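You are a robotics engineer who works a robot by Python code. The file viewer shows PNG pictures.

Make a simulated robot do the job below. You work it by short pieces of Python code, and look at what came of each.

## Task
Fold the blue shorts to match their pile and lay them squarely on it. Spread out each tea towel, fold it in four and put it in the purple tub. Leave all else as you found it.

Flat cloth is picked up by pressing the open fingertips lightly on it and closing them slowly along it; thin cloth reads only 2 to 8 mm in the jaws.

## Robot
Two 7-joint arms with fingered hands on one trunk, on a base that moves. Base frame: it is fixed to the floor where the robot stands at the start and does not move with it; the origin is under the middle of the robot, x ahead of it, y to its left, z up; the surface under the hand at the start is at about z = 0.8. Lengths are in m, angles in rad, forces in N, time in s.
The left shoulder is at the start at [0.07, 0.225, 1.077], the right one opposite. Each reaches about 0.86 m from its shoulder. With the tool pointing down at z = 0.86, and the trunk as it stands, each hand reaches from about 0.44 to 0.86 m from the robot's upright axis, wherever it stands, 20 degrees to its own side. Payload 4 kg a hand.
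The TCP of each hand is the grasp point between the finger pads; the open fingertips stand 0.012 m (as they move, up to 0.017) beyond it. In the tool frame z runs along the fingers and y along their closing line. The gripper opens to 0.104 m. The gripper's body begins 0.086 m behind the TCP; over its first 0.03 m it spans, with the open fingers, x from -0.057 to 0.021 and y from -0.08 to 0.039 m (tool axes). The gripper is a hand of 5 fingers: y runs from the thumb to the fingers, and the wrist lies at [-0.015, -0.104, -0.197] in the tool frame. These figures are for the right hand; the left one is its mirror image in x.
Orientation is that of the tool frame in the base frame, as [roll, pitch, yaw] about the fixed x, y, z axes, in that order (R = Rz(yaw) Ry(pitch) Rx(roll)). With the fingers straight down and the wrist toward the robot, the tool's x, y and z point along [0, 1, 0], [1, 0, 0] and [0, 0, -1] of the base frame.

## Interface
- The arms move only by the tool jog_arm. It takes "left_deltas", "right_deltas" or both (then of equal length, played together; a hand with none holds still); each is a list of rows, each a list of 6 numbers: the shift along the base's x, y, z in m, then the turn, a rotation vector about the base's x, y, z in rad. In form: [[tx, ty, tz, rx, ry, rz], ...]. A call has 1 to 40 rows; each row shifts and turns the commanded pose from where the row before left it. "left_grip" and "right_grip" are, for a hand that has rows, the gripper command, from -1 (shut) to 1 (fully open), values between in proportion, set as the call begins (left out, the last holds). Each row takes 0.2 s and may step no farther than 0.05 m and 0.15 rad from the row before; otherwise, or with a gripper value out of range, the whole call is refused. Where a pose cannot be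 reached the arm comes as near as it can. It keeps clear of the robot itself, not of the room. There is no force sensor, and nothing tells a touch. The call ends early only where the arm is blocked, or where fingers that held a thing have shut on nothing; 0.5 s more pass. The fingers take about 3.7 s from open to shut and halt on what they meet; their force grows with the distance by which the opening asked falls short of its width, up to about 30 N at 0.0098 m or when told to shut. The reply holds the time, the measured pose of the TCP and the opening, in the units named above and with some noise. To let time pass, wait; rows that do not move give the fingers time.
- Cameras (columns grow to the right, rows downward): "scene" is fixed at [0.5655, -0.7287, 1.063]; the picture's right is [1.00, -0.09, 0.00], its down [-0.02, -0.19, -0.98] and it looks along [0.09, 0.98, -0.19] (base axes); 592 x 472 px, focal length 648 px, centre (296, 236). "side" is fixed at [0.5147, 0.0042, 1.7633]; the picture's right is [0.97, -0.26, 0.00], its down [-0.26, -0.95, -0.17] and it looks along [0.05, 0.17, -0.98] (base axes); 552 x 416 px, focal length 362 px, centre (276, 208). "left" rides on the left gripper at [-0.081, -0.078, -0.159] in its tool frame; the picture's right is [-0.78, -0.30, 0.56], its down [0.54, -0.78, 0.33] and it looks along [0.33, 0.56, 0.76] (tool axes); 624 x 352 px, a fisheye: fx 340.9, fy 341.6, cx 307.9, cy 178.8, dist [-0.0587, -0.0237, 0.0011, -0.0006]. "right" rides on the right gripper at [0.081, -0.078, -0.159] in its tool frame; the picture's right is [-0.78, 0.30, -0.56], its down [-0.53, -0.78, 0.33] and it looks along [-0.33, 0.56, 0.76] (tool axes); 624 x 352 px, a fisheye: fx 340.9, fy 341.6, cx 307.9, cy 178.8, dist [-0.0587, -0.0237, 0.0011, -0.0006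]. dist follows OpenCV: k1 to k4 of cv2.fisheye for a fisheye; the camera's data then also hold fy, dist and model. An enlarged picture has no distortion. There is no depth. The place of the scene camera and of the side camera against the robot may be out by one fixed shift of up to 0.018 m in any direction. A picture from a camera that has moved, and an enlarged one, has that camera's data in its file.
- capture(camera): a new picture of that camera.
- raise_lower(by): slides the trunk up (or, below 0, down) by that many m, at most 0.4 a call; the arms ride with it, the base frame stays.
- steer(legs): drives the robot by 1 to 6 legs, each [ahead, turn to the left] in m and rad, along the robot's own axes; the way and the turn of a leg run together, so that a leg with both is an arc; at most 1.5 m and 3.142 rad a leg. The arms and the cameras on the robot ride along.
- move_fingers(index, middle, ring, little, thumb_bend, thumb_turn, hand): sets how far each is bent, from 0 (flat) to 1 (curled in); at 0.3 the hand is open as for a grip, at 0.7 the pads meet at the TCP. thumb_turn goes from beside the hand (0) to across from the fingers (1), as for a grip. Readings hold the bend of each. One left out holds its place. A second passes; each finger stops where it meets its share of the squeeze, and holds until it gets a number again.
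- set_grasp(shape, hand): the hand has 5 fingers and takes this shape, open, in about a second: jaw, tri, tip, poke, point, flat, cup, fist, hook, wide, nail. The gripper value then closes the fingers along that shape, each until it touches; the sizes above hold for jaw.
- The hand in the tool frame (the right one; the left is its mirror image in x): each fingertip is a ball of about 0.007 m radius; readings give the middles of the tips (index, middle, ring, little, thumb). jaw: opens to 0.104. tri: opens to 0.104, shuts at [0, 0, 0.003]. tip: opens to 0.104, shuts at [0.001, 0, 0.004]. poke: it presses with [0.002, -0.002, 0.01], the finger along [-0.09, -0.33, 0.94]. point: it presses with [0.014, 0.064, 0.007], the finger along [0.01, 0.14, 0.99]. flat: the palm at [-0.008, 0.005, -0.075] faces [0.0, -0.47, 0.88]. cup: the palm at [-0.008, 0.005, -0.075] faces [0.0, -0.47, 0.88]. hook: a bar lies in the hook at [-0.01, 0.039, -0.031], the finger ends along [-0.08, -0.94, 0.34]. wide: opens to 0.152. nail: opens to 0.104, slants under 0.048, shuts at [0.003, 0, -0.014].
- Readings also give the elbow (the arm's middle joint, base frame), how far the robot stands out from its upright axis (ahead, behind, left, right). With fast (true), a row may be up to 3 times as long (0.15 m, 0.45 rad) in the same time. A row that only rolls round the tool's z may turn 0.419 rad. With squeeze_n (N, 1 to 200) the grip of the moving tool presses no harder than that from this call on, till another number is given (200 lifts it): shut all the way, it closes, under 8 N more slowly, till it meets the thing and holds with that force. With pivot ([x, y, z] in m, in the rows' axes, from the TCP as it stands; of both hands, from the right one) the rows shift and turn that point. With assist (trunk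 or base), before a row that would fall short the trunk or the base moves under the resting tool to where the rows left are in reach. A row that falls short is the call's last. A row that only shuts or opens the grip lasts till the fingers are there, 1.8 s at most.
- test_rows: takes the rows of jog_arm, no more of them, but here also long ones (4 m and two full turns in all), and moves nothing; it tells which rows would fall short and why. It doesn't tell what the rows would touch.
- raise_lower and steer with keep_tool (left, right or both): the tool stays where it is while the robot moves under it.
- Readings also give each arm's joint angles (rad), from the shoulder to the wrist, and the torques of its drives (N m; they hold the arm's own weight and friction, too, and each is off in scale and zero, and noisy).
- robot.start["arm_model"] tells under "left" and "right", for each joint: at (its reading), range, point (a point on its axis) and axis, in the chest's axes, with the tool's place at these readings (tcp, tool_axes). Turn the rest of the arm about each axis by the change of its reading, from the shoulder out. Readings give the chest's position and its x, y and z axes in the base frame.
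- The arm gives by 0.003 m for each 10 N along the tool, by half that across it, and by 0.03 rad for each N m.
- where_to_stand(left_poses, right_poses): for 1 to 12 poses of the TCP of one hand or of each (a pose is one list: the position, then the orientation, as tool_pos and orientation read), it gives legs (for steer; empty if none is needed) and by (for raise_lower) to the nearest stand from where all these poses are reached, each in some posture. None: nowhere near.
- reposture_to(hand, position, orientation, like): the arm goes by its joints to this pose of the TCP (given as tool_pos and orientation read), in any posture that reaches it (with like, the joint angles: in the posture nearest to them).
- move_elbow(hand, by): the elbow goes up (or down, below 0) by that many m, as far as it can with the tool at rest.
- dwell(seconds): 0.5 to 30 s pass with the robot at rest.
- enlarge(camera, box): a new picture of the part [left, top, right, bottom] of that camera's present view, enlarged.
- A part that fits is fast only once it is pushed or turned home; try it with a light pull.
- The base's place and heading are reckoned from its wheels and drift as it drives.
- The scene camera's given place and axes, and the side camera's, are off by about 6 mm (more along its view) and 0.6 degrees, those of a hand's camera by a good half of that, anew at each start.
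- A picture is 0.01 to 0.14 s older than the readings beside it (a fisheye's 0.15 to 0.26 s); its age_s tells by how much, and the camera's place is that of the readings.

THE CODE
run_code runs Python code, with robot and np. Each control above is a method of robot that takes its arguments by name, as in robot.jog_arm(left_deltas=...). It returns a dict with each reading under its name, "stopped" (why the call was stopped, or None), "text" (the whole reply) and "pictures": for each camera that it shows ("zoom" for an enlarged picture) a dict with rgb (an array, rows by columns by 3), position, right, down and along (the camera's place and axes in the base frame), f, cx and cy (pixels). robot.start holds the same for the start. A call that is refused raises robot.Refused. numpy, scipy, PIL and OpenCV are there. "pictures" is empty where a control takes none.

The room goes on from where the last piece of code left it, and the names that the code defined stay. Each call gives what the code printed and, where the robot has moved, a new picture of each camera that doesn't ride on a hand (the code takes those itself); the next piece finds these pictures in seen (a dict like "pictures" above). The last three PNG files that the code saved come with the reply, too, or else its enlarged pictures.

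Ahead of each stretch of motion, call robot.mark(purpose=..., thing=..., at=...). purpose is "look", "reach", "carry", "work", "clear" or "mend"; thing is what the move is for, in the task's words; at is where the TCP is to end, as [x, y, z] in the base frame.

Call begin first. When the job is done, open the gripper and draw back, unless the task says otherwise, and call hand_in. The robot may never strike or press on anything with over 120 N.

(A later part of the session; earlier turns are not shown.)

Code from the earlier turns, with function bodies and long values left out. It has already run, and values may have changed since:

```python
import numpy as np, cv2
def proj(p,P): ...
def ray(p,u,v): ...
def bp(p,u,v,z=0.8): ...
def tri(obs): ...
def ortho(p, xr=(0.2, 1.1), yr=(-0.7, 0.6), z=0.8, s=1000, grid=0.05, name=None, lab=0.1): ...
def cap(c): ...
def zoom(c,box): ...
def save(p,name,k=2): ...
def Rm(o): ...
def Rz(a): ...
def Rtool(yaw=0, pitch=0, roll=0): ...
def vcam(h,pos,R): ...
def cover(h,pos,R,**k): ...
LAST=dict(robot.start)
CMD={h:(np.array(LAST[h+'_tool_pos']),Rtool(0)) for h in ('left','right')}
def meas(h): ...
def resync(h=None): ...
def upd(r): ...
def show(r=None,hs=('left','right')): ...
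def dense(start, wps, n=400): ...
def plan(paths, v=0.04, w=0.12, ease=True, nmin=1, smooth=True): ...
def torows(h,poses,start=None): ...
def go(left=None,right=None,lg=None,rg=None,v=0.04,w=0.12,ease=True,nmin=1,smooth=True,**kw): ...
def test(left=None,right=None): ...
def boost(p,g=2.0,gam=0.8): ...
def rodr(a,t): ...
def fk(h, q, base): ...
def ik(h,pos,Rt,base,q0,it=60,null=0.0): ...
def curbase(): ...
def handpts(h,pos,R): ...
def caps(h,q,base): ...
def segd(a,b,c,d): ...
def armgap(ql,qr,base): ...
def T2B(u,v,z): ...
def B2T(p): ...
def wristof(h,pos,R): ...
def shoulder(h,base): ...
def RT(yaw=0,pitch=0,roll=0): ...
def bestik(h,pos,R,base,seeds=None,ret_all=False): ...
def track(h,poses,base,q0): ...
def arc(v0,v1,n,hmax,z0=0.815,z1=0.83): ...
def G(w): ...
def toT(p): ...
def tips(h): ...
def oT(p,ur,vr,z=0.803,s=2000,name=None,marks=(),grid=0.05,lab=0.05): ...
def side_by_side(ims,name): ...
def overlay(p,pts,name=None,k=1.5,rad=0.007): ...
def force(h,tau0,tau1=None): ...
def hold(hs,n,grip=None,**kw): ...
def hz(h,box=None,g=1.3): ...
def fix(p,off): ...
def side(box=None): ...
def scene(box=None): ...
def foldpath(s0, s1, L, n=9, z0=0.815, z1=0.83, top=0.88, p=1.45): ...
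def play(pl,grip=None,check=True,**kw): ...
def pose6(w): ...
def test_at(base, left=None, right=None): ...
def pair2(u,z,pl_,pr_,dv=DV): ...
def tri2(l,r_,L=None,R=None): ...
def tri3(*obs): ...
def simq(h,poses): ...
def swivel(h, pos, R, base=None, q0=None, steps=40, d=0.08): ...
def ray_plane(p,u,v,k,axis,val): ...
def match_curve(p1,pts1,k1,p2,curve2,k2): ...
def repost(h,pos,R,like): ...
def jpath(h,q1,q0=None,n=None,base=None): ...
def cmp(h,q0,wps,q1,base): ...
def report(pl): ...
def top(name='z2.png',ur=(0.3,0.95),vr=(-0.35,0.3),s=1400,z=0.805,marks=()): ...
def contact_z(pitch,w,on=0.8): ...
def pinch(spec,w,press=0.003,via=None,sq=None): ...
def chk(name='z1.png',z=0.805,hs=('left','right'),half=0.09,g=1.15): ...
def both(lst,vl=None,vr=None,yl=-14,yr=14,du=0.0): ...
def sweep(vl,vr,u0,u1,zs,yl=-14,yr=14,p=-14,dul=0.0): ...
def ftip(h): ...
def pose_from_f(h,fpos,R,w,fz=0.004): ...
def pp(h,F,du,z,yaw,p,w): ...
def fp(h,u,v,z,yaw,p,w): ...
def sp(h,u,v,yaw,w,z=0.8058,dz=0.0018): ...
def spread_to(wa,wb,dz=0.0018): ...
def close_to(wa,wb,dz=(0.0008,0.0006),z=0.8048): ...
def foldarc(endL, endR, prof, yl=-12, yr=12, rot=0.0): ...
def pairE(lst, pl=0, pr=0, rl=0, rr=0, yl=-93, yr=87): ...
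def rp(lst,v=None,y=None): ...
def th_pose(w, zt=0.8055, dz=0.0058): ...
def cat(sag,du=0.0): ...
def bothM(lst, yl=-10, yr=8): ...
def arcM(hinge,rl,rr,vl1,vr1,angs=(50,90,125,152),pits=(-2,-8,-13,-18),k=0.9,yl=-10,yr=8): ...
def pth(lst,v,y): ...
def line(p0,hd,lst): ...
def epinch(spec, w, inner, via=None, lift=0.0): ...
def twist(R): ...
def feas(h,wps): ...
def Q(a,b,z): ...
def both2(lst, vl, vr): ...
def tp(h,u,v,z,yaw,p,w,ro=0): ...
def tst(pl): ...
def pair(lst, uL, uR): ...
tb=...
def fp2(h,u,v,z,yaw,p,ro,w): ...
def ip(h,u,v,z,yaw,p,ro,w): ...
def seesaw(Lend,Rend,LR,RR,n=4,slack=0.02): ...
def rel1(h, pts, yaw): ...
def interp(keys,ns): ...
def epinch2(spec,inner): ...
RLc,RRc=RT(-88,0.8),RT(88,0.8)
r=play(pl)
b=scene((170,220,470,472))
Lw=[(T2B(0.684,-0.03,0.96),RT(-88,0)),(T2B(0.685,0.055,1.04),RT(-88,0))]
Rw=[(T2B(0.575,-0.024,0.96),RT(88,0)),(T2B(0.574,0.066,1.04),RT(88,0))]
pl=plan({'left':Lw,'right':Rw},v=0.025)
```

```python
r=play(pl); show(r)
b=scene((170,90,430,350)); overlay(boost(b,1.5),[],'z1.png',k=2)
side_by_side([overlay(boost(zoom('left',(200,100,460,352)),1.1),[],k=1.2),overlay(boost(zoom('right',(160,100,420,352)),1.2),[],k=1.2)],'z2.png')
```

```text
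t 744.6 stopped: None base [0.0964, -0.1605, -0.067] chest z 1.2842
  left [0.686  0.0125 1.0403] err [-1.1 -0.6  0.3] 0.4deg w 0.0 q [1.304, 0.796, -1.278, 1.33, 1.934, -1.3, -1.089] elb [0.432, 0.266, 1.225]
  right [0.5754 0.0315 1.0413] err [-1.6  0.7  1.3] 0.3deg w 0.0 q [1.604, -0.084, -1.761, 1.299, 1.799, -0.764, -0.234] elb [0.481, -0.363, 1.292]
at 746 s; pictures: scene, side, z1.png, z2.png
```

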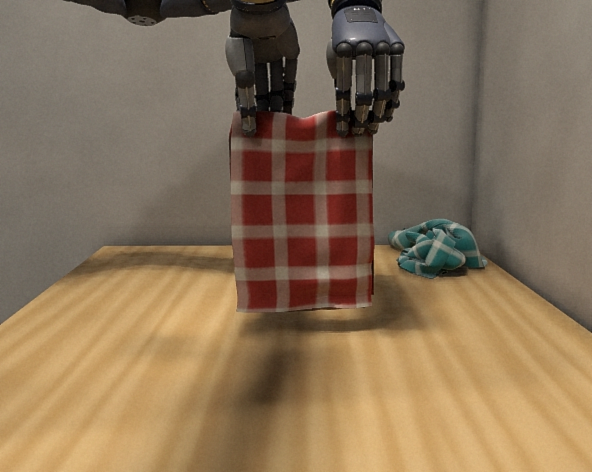

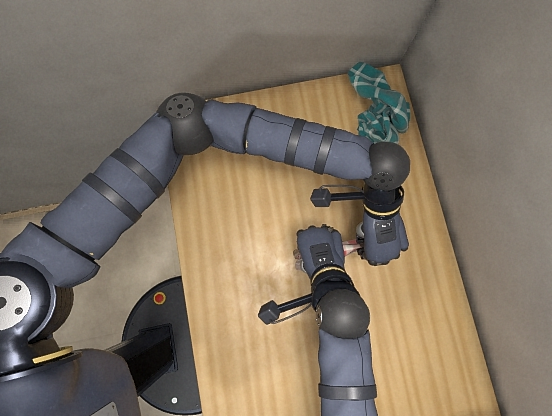

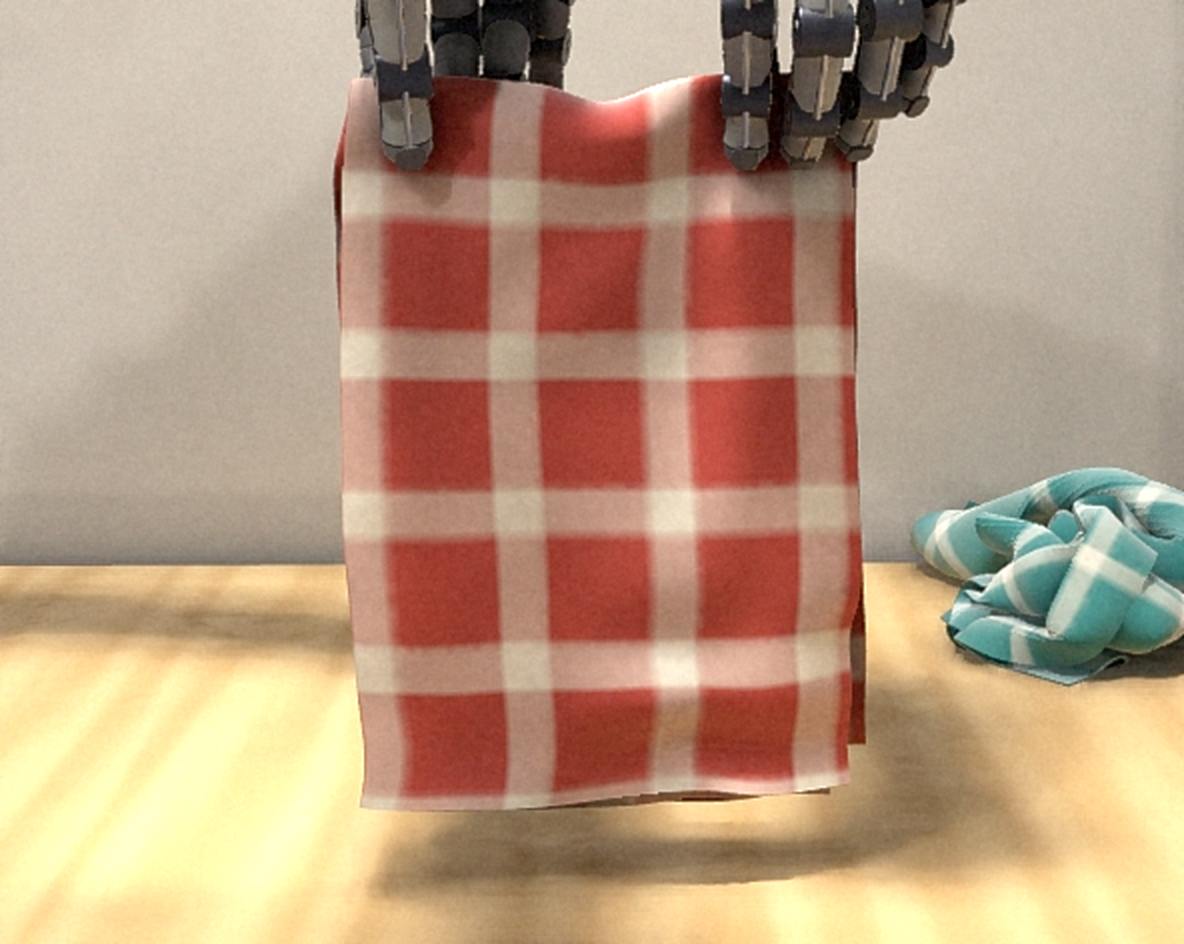

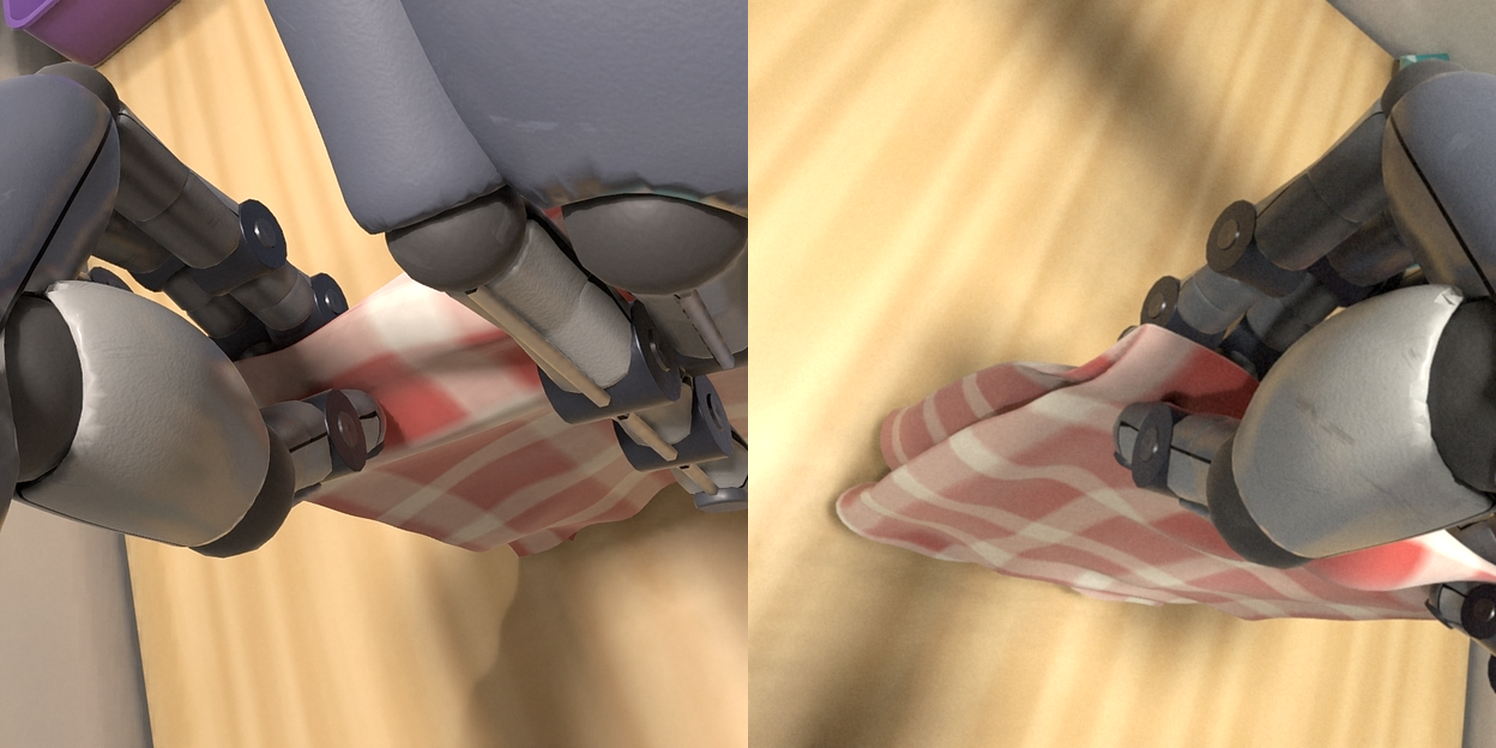

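```python
W=[(0.042,1.013,0),(0.0,0.993,3),(-0.06,0.95,8),(-0.122,0.892,15),(-0.168,0.845,22),(-0.185,0.828,26)]
Lw=[(T2B(0.683,v-0.0055,z),RT(-88,-p)) for v,z,p in W]
Rw=[(T2B(0.572,v+0.0055,z),RT(88,p)) for v,z,p in W]
pl=plan({'left':Lw,'right':Rw},v=0.025); report(pl); print(tst(pl))
```

```text
left 15 rows; ikerr 0.0002 elbow end [0.48 0.01 1.16] minz 1.16 max v 0.29 wrist minz 1.05 q end [ 1.17 -0.13 -1.64  0.59  1.5  -1.1  -0.82] margin [1.68 0.27 0.93 0.55 0.94 0.73 1.9 ] max step 0.16
right 15 rows; ikerr 0.0 elbow end [ 0.37 -0.55  1.08] minz 1.08 max v -0.34 wrist minz 0.96 q end [ 0.76  0.61 -1.36  1.38  2.24 -0.67 -1.59] margin [1.38 0.33 0.73 0.91 0.62 1.26 1.41] max step 0.19
span [0.112 0.112] gap 0.011
every row is in reach
left fingertips at the last pose, as now bent (base frame): [[0.662, -0.233, 0.824], [0.679, -0.233, 0.825], [0.697, -0.232, 0.828], [0.712, -0.241, 0.838], [0.668, -0.219, 0.832]]
right fingertips at the last pose, as now bent (base fram
at 747 s; pictures: scene, side
```

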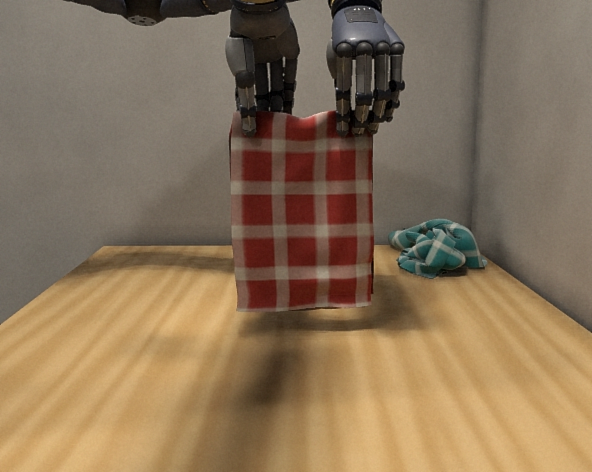

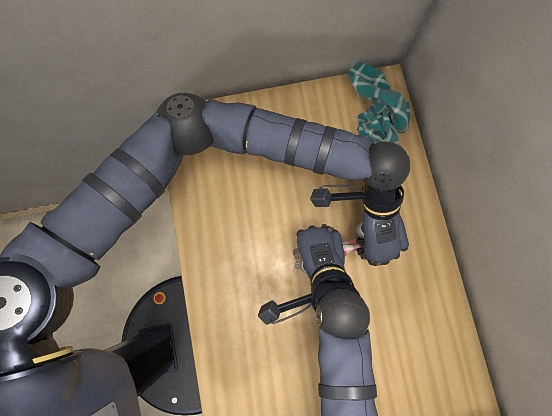

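```python
r=play(pl); show(r)
top('z1.png',ur=(0.45,0.80),vr=(-0.30,0.15),s=2400)
b=scene((170,220,470,472)); overlay(boost(b,1.4),[],'z2.png',k=2)
side_by_side([overlay(boost(cap('left'),1.1),[],k=1.5),overlay(boost(cap('right'),1.2),[],k=1.5)],'z3.png')
```

```text
t 750.1 stopped: None base [0.0964, -0.1605, -0.067] chest z 1.285
  left [ 0.6691 -0.2325  0.8276] err [-1.  -0.7 -0.4] 0.3deg w 0.0 q [1.161, -0.131, -1.609, 0.588, 1.47, -1.11, -0.817] elb [0.473, -0.023, 1.155]
  right [ 0.558  -0.2142  0.8293] err [-2.  -0.1  1.3] 0.3deg w 0.0 q [0.728, 0.614, -1.306, 1.391, 2.185, -0.681, -1.555] elb [0.331, -0.576, 1.079]
at 750 s; pictures: scene, side, z1.png, z2.png, z3.png
```

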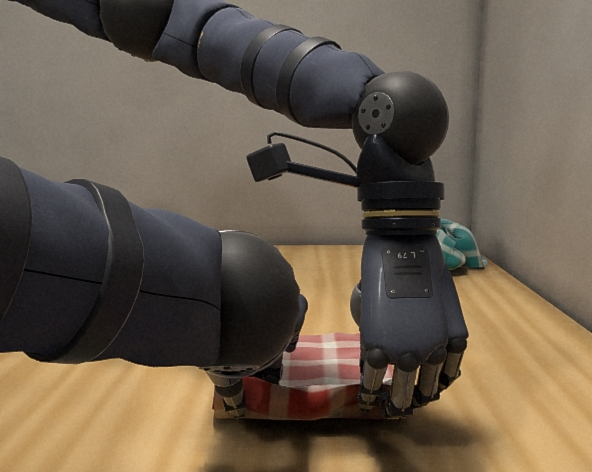

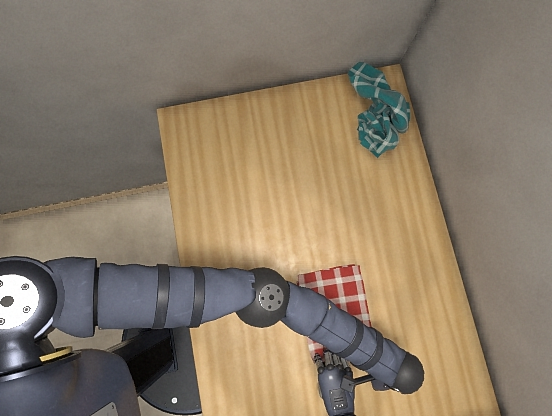

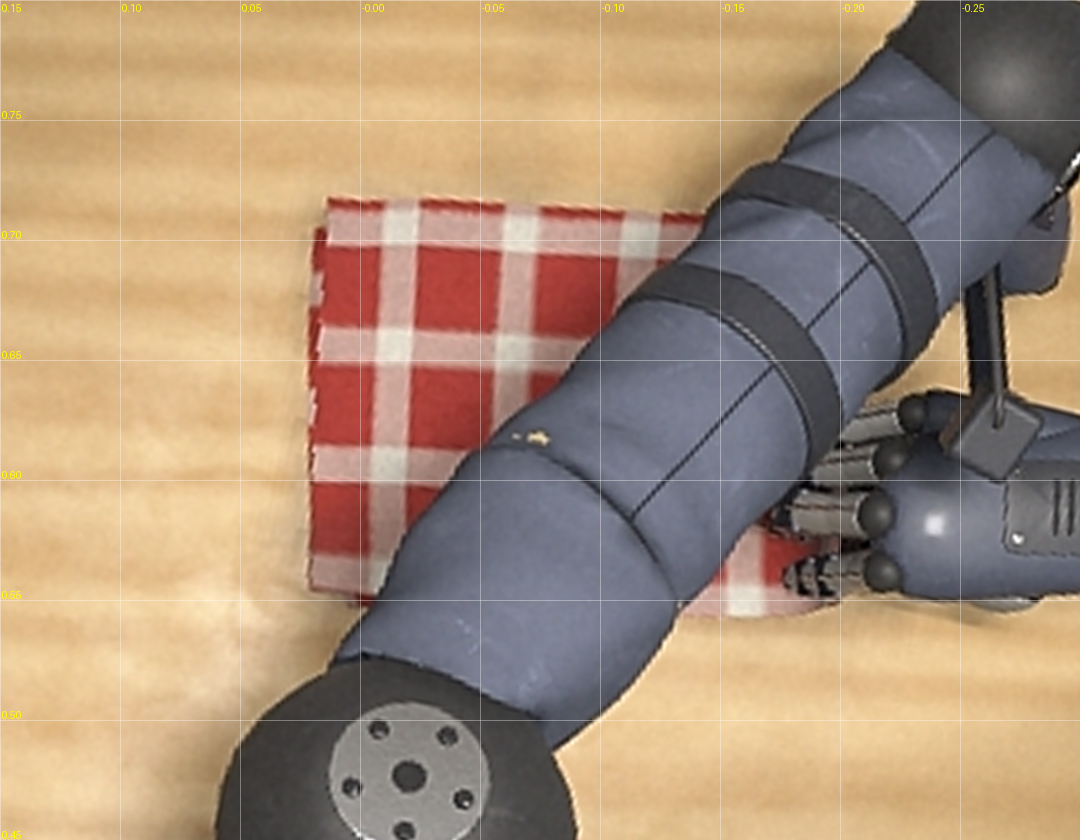

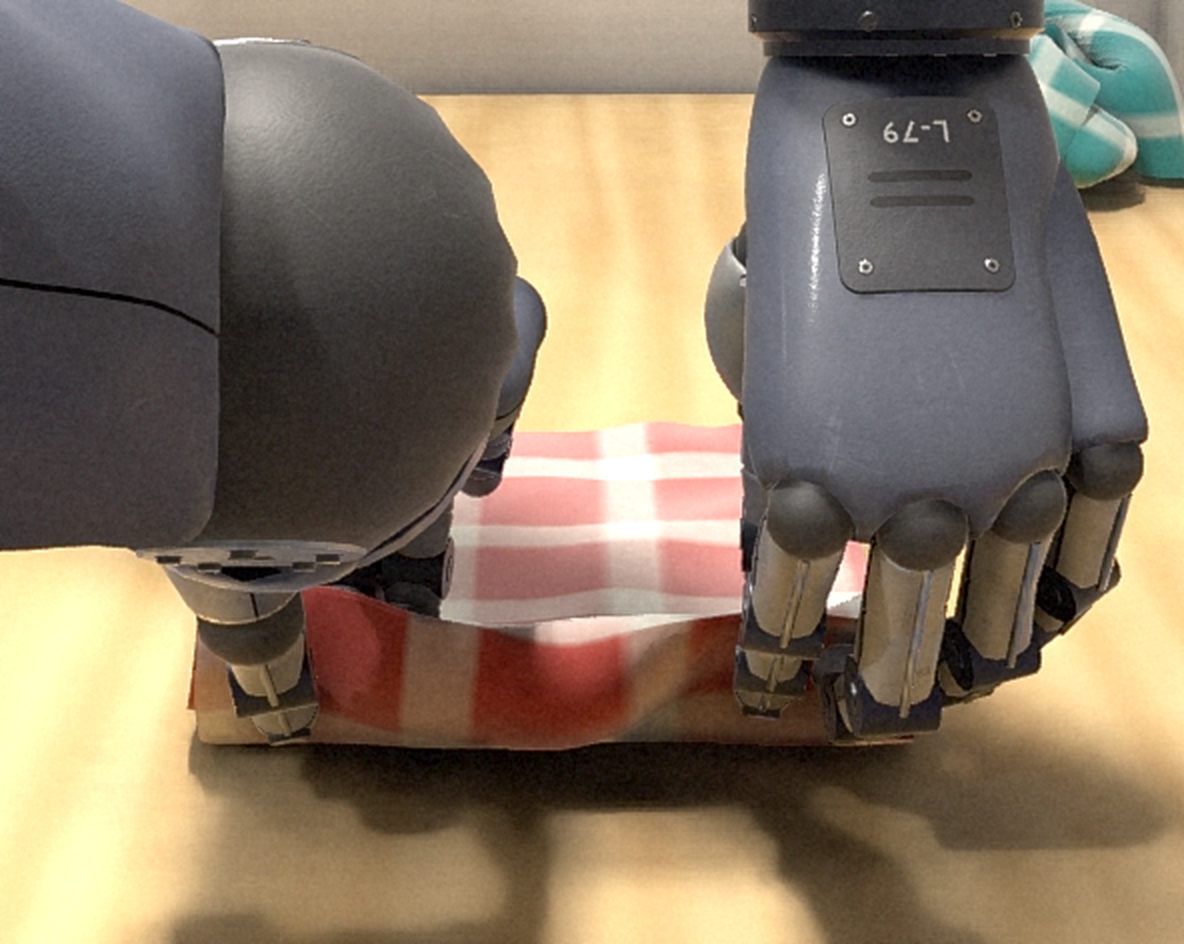

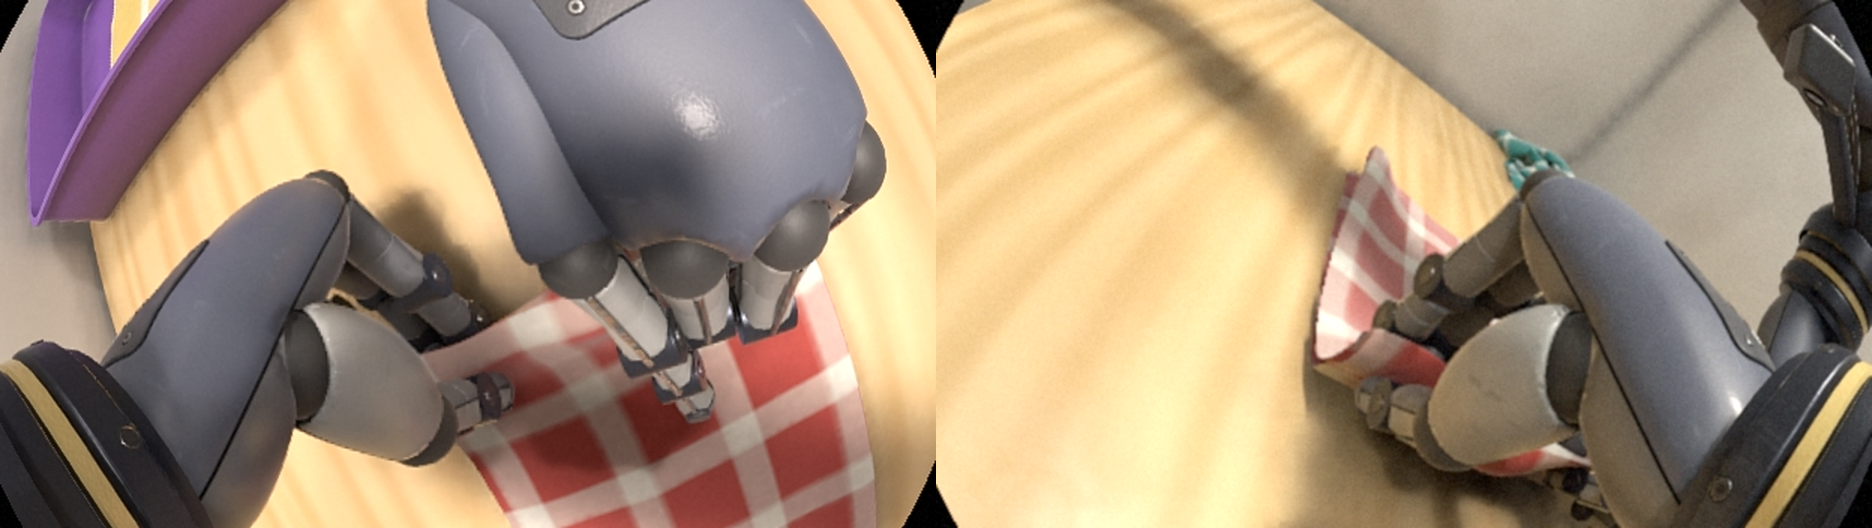

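```python
robot.mark(purpose='clear',thing='red tea towel',at=list(T2B(0.683,-0.2,0.88)))
pL,RL=CMD['left']; pR,RR=CMD['right']
pl={'left':[(pL+T2B(0,-0.002*i,0.0005*i),RL) for i in range(1,5)],'right':[(pR+T2B(0,-0.002*i,0.0005*i),RR) for i in range(1,5)]}
r=play(pl,{'left':G(0.03),'right':G(0.05)},check=False)
Lw=[(T2B(0.686,-0.21,0.88),RT(-86,-14)),(T2B(0.71,-0.10,0.93),RT(-70,-3)),(T2B(0.74,0.08,0.95),RT(-35,8)),(T2B(0.76,0.20,0.95),RT(-5,15))]
Rw=[(T2B(0.570,-0.205,0.88),RT(86,14)),(T2B(0.555,-0.25,0.92),RT(65,5)),(T2B(0.58,-0.27,0.92),RT(5,0)),(T2B(0.615,-0.25,0.90),RT(-50,-3))]
pl=plan({'left':Lw,'right':Rw},v=0.04,w=0.14); report(pl); print(tst(pl))
```

```text
left 21 rows; ikerr 0.0002 elbow end [0.33 0.34 1.18] minz 1.16 max v 0.34 wrist minz 1.07 q end [ 0.93  1.04 -1.2   1.52  0.71 -0.57  0.72] margin [1.75 0.31 0.99 0.65 1.32 0.91 2.22] max step 0.18
right 21 rows; ikerr 0.0001 elbow end [ 0.42 -0.47  1.09] minz 1.09 max v -0.47 wrist minz 0.99 q end [ 0.89  0.35 -1.29  1.7   0.4  -1.93  1.98] margin [1.72 0.75 0.79 0.4  0.76 0.08 1.02] max step 0.33
span [0.113 0.475] gap 0.015
every row is in reach
left fingertips at the last pose, as now bent (base frame): [[0.791, 0.143, 0.952], [0.793, 0.16, 0.952], [0.795, 0.177, 0.956], [0.796, 0.191, 0.968], [0.749, 0.155, 0.941]]
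right fingertips at the last pose, as now bent (base frame): [[
at 751 s; pictures: scene, side
```

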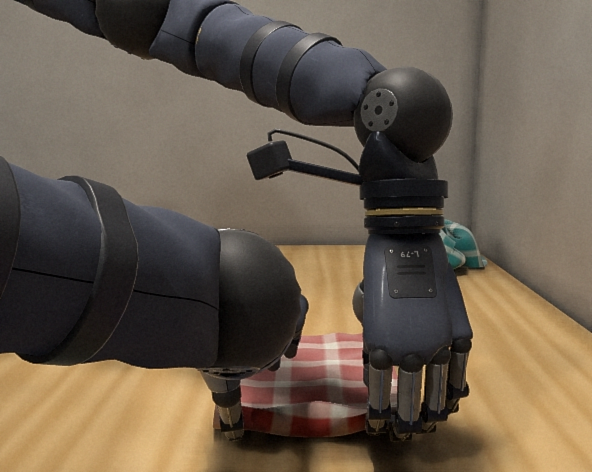

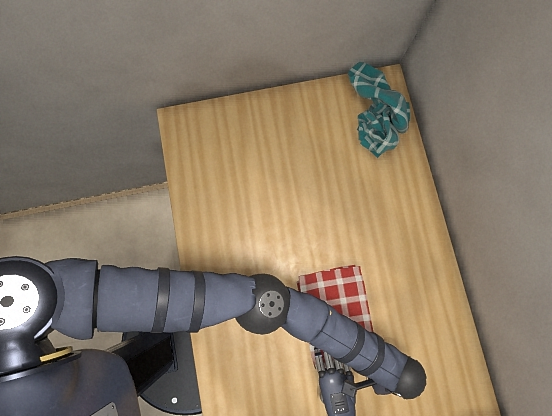

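```python
Lw=[(T2B(0.684,-0.215,0.845),RT(-87,-18)),(T2B(0.686,-0.215,0.885),RT(-86,-10)),(T2B(0.71,-0.10,0.93),RT(-70,-3)),(T2B(0.74,0.08,0.95),RT(-35,8)),(T2B(0.76,0.20,0.95),RT(-5,15))]
Rw=[(T2B(0.571,-0.205,0.846),RT(88,18)),(T2B(0.568,-0.21,0.885),RT(86,10)),(T2B(0.555,-0.25,0.92),RT(65,5)),(T2B(0.59,-0.25,0.92),RT(-5,0)),(T2B(0.627,-0.215,0.875),RT(-80,-4.5))]
pl=plan({'left':Lw,'right':Rw},v=0.04,w=0.14); report(pl); print(tst(pl))
```

```text
left 25 rows; ikerr 0.0003 elbow end [0.33 0.34 1.18] minz 1.16 max v 0.34 wrist minz 1.06 q end [ 0.93  1.04 -1.19  1.52  0.71 -0.57  0.71] margin [1.76 0.28 0.99 0.57 1.31 0.93 2.18] max step 0.21
right 25 rows; ikerr 0.0001 elbow end [ 0.45 -0.4   1.1 ] minz 1.07 max v -0.4 wrist minz 0.98 q end [ 0.95  0.12 -1.31  1.32  0.57 -2.01  2.43] margin [1.73 0.52 0.81 0.41 0.75 0.   0.57] max step 0.35
span [0.113 0.442] gap 0.015
every row is in reach
left fingertips at the last pose, as now bent (base frame): [[0.791, 0.143, 0.952], [0.794, 0.16, 0.952], [0.795, 0.177, 0.956], [0.796, 0.191, 0.968], [0.749, 0.155, 0.941]]
right fingertips at the last pose, as now bent (base frame): [[
at 751 s; pictures: scene, side
```

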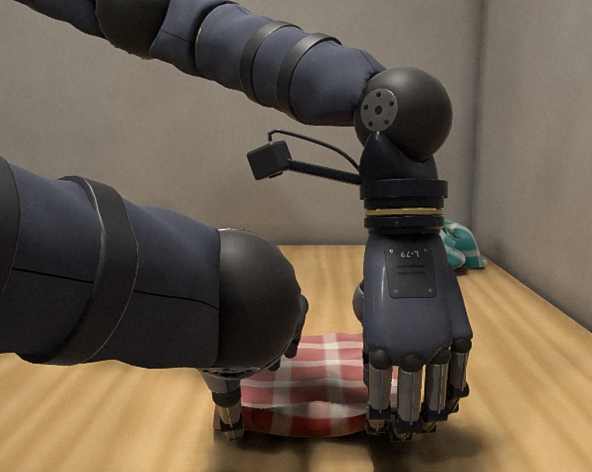

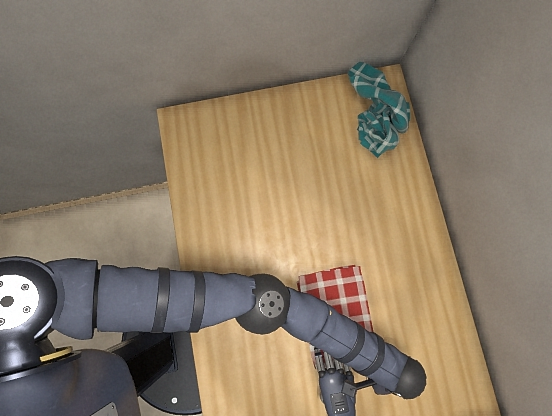

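```python
robot.mark(purpose='reach',thing='red tea towel, closed edge',at=list(T2B(0.627,-0.2,0.815)))
r=play(pl); show(r)
top('z1.png',ur=(0.45,0.80),vr=(-0.30,0.15),s=2400)
b=scene((190,280,450,472)); overlay(boost(b,1.3),[],'z2.png',k=2)
R1=cap('right'); oT(boost(R1,1.1),(0.5,0.76),(-0.30,0.05),z=0.81,s=3000,grid=0.01,lab=0.02,marks=[B2T(t) for t in tips('right')],name='z3.png')
```

```text
t 756.8 stopped: None base [0.0964, -0.1605, -0.067] chest z 1.2845
  left [0.7706 0.1528 0.9503] err [-0.2 -0.4  0.3] 0.3deg w 0.0292 q [0.948, 1.042, -1.218, 1.522, 0.712, -0.564, 0.733] elb [0.351, 0.324, 1.184]
  right [ 0.6113 -0.2524  0.8759] err [-1.4  0.5  0.9] 0.3deg w 0.0498 q [0.951, 0.127, -1.323, 1.332, 0.585, -2.009, 2.449] elb [0.421, -0.43, 1.097]
at 757 s; pictures: scene, side, z1.png, z2.png, z3.png
```

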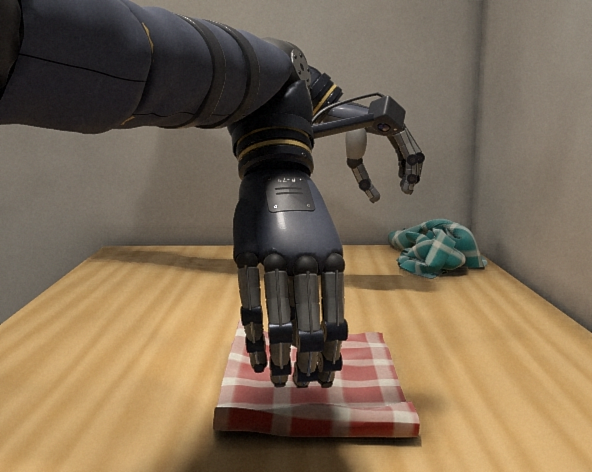

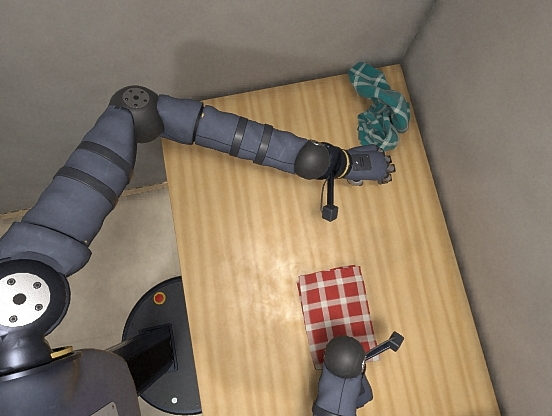

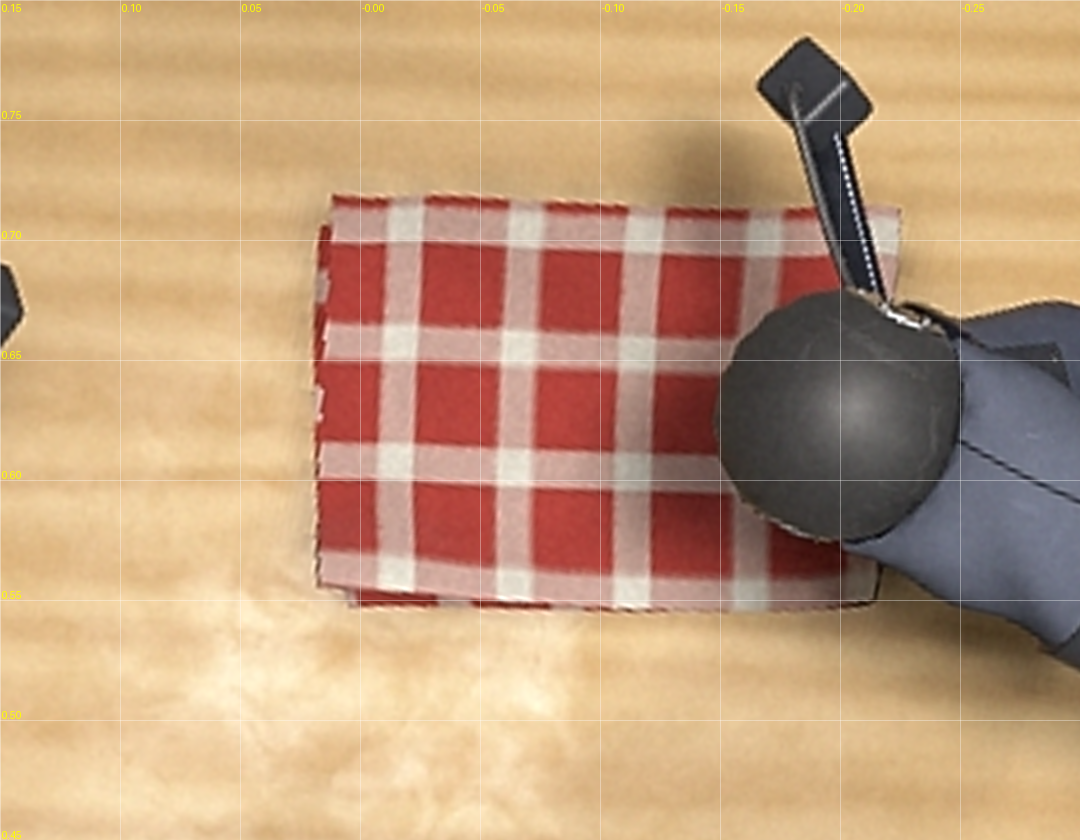

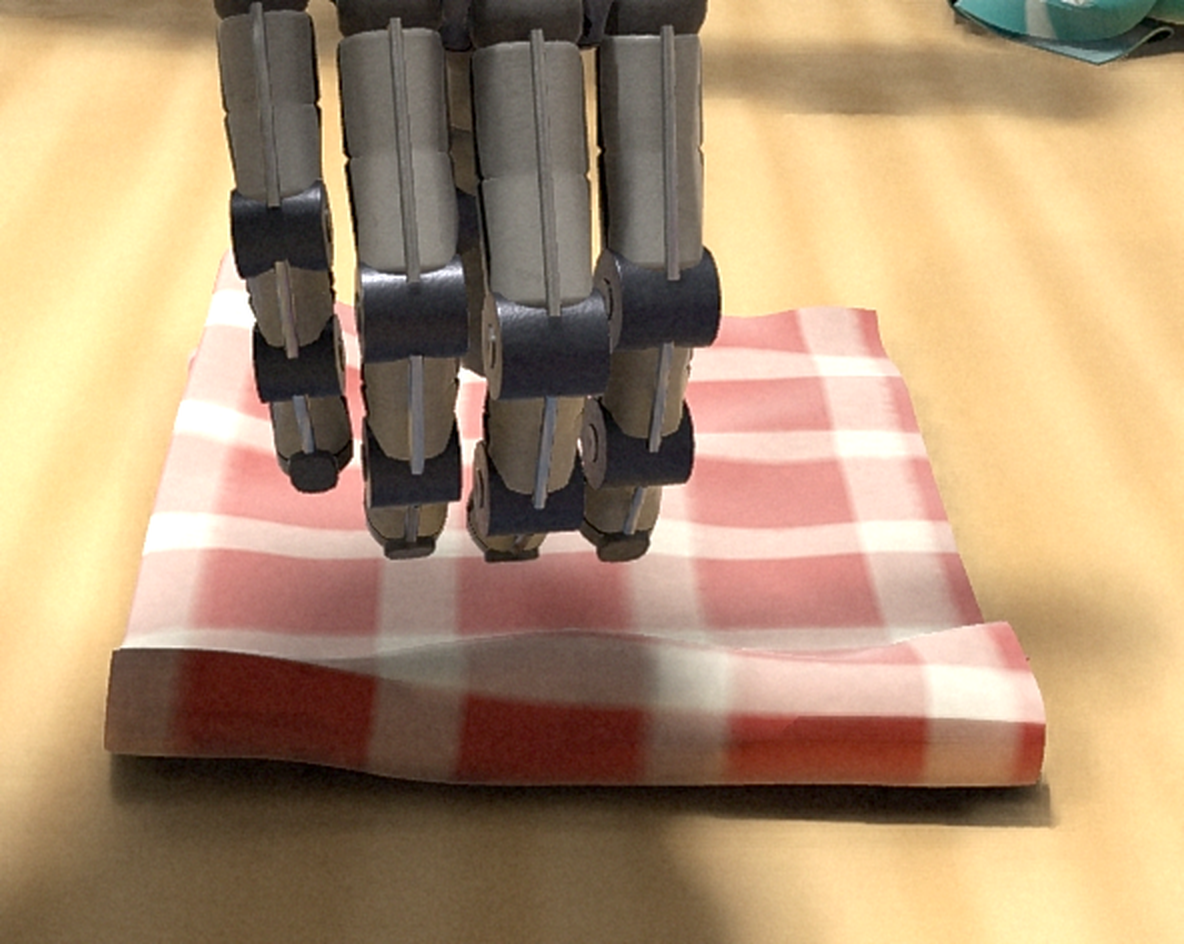

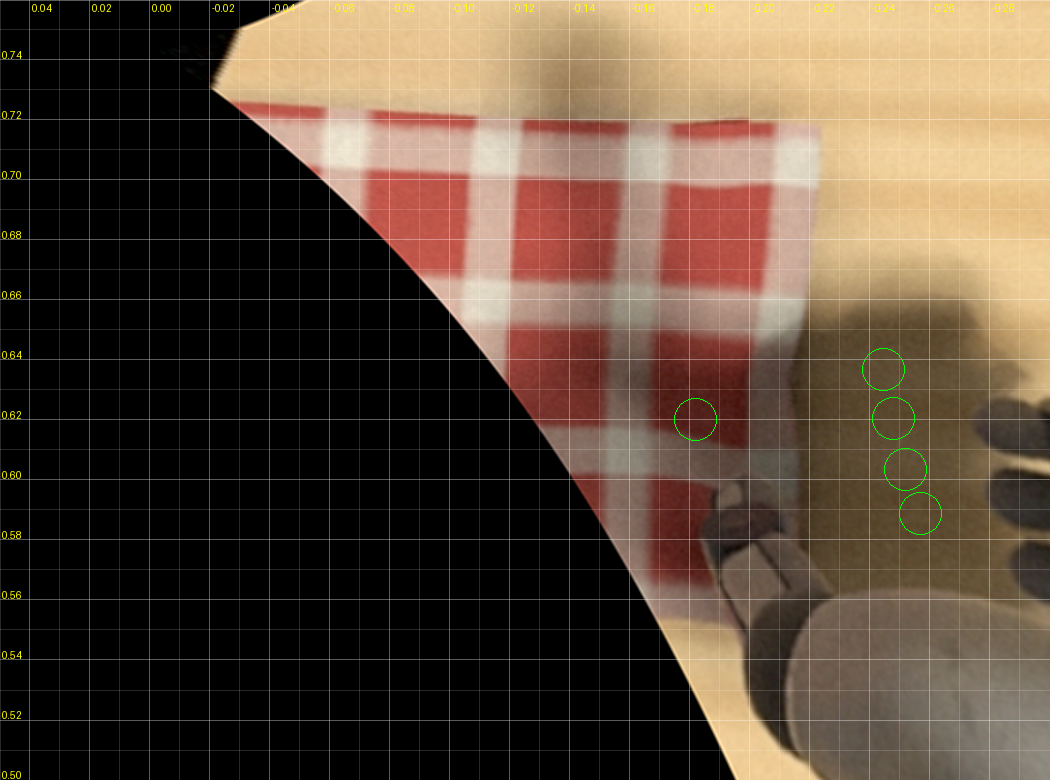

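```python
a=tp('right',0.633,-0.176,0.816,-82,-4.5,0.05); b=tp('right',0.633,-0.176,0.816,-82,-4.5,0.004); a[0][2]=b[0][2]=0.815
dr=[(T2B(0.66,-0.205,0.84),RT(-62,-15,4)),(T2B(0.725,-0.225,0.842),RT(-50,-16,8)),(T2B(0.782,-0.262,0.85),RT(-55,-16,12)),(T2B(0.80,-0.315,0.875),RT(-68,-16,16)),(T2B(0.795,-0.365,0.912),RT(-76,-15,19))]
pl=plan({'right':[a,b]+dr},v=0.03); report(pl); print(tst(pl))
print([ (B2T(p[0]).round(3)) for p in tb] if 'tb' in globals() else None)
```

```text
right 16 rows; ikerr 0.0002 elbow end [ 0.45 -0.5   1.14] minz 1.08 max v -0.36 wrist minz 1.02 q end [ 1.06  0.43 -1.19  1.15  0.61 -1.43  2.16] margin [1.91 0.4  1.2  0.88 2.21 0.05 0.56] max step 0.12
every row is in reach
right fingertips at the last pose, as now bent (base frame): [[0.782, -0.441, 0.903], [0.766, -0.442, 0.898], [0.749, -0.446, 0.895], [0.732, -0.453, 0.901], [0.765, -0.38, 0.919]]
[array([ 0.789, -0.43 ,  0.928]), array([ 0.783, -0.51 ,  0.905]), array([ 0.777, -0.6  ,  0.862]), array([ 0.775, -0.672,  0.832])]
at 757 s; pictures: scene, side
```

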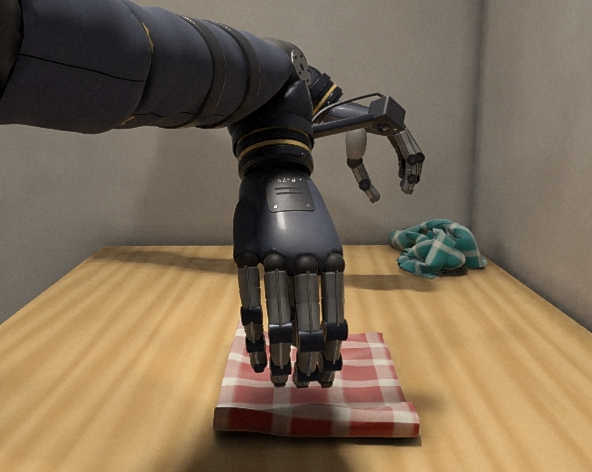

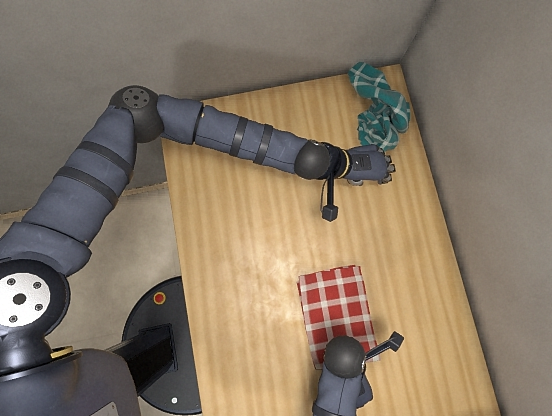

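```python
epinch({'right':(0.633,-0.176,0.815,-82,-4.5)},0.05,{'right':'t'})
robot.mark(purpose='carry',thing='red tea towel to the purple tub',at=list(T2B(0.78,-0.66,0.845)))
r=go(right=[(T2B(0.645,-0.192,0.84),RT(-72,-13,2))],v=0.015); show(r,('right',))
print(np.array(LAST['right_fingertips'])[:,1])
b=scene((190,260,470,472)); side_by_side([overlay(boost(b,1.3),[],k=1.6),hz('right')],'z1.png')
```

```text
right give 1.3 1.6 thumb y -0.0135 index y 0.0024 middle y 0.0047 w 0.0
t 761.8 stopped: None base [0.0964, -0.1605, -0.067] chest z 1.2848
  right [ 0.6301 -0.2302  0.8418] err [-2.   0.8  1.8] 0.4deg w 0.0 q [0.918, 0.138, -1.316, 1.271, 0.585, -1.768, 2.318] elb [0.415, -0.433, 1.089]
[ 0.0029  0.0054  0.0002  0.0017 -0.0071]
at 762 s; pictures: scene, side, z1.png
```

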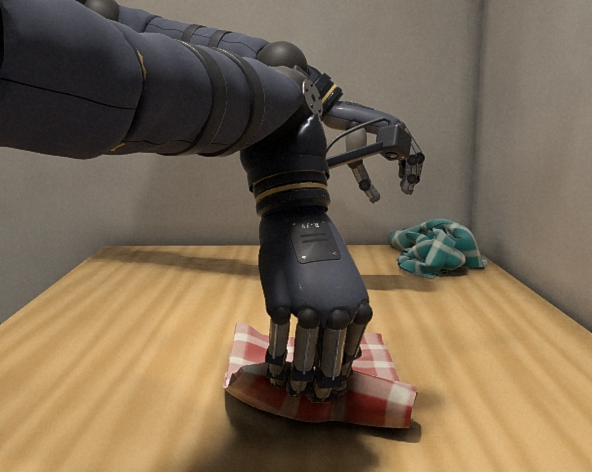

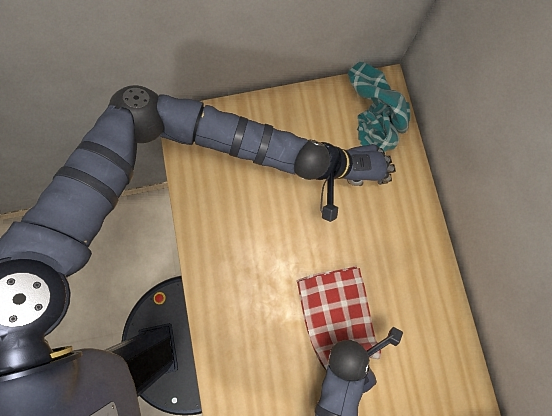

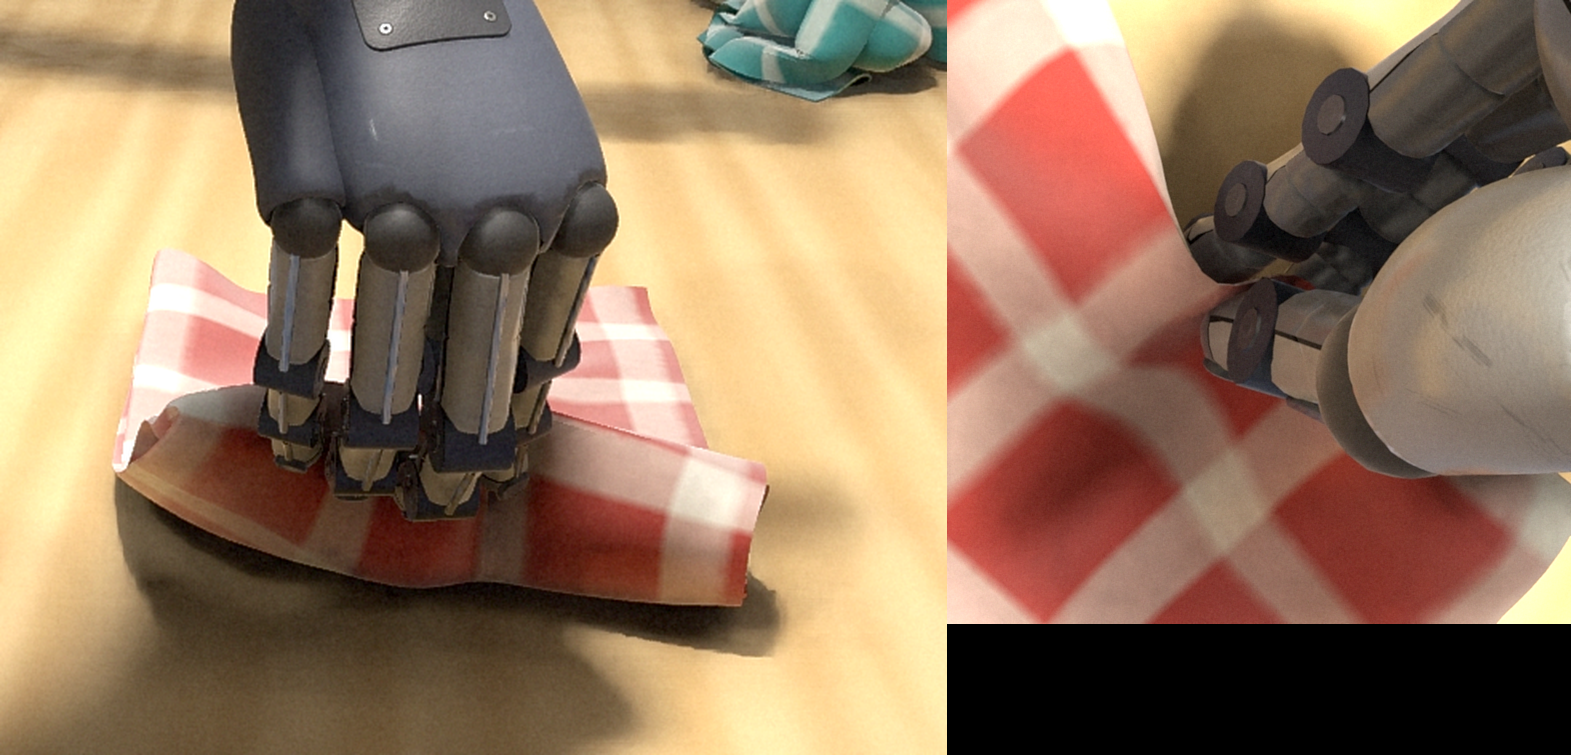

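```python
robot.mark(purpose='mend',thing='red tea towel, deeper grip on the closed edge',at=list(T2B(0.645,-0.19,0.812)))
r=go(right=[(T2B(0.645,-0.205,0.83),RT(-78,-8,0))],v=0.015)
pR,RR=CMD['right']
pl={'right':[(pR,RR)]*3+plan({'right':[(T2B(0.645,-0.198,0.845),RT(-80,-3,0))]},nmin=6,ease=False)['right']}
r=play(pl,{'right':G(0.062)}); show(r,('right',))
b=scene((190,260,470,472)); 
R1=zoom('right',(150,130,420,352))
side_by_side([overlay(boost(b,1.3),[],k=1.6),oT(boost(R1,1.1),(0.53,0.75),(-0.28,-0.08),z=0.812,s=3400,grid=0.01,lab=0.02,marks=[B2T(t) for t in tips('right')])],'z1.png')
top('z2.png',ur=(0.45,0.80),vr=(-0.30,0.15),s=2000)
```

```text
t 765.7 stopped: None base [0.0964, -0.1605, -0.067] chest z 1.2848
  right [ 0.6307 -0.2368  0.8459] err [-1.   0.2  0.9] 0.4deg w 0.062 q [0.946, 0.017, -1.344, 1.103, 0.536, -1.909, 2.402] elb [0.423, -0.393, 1.095]
at 766 s; pictures: scene, side, z1.png, z2.png
```

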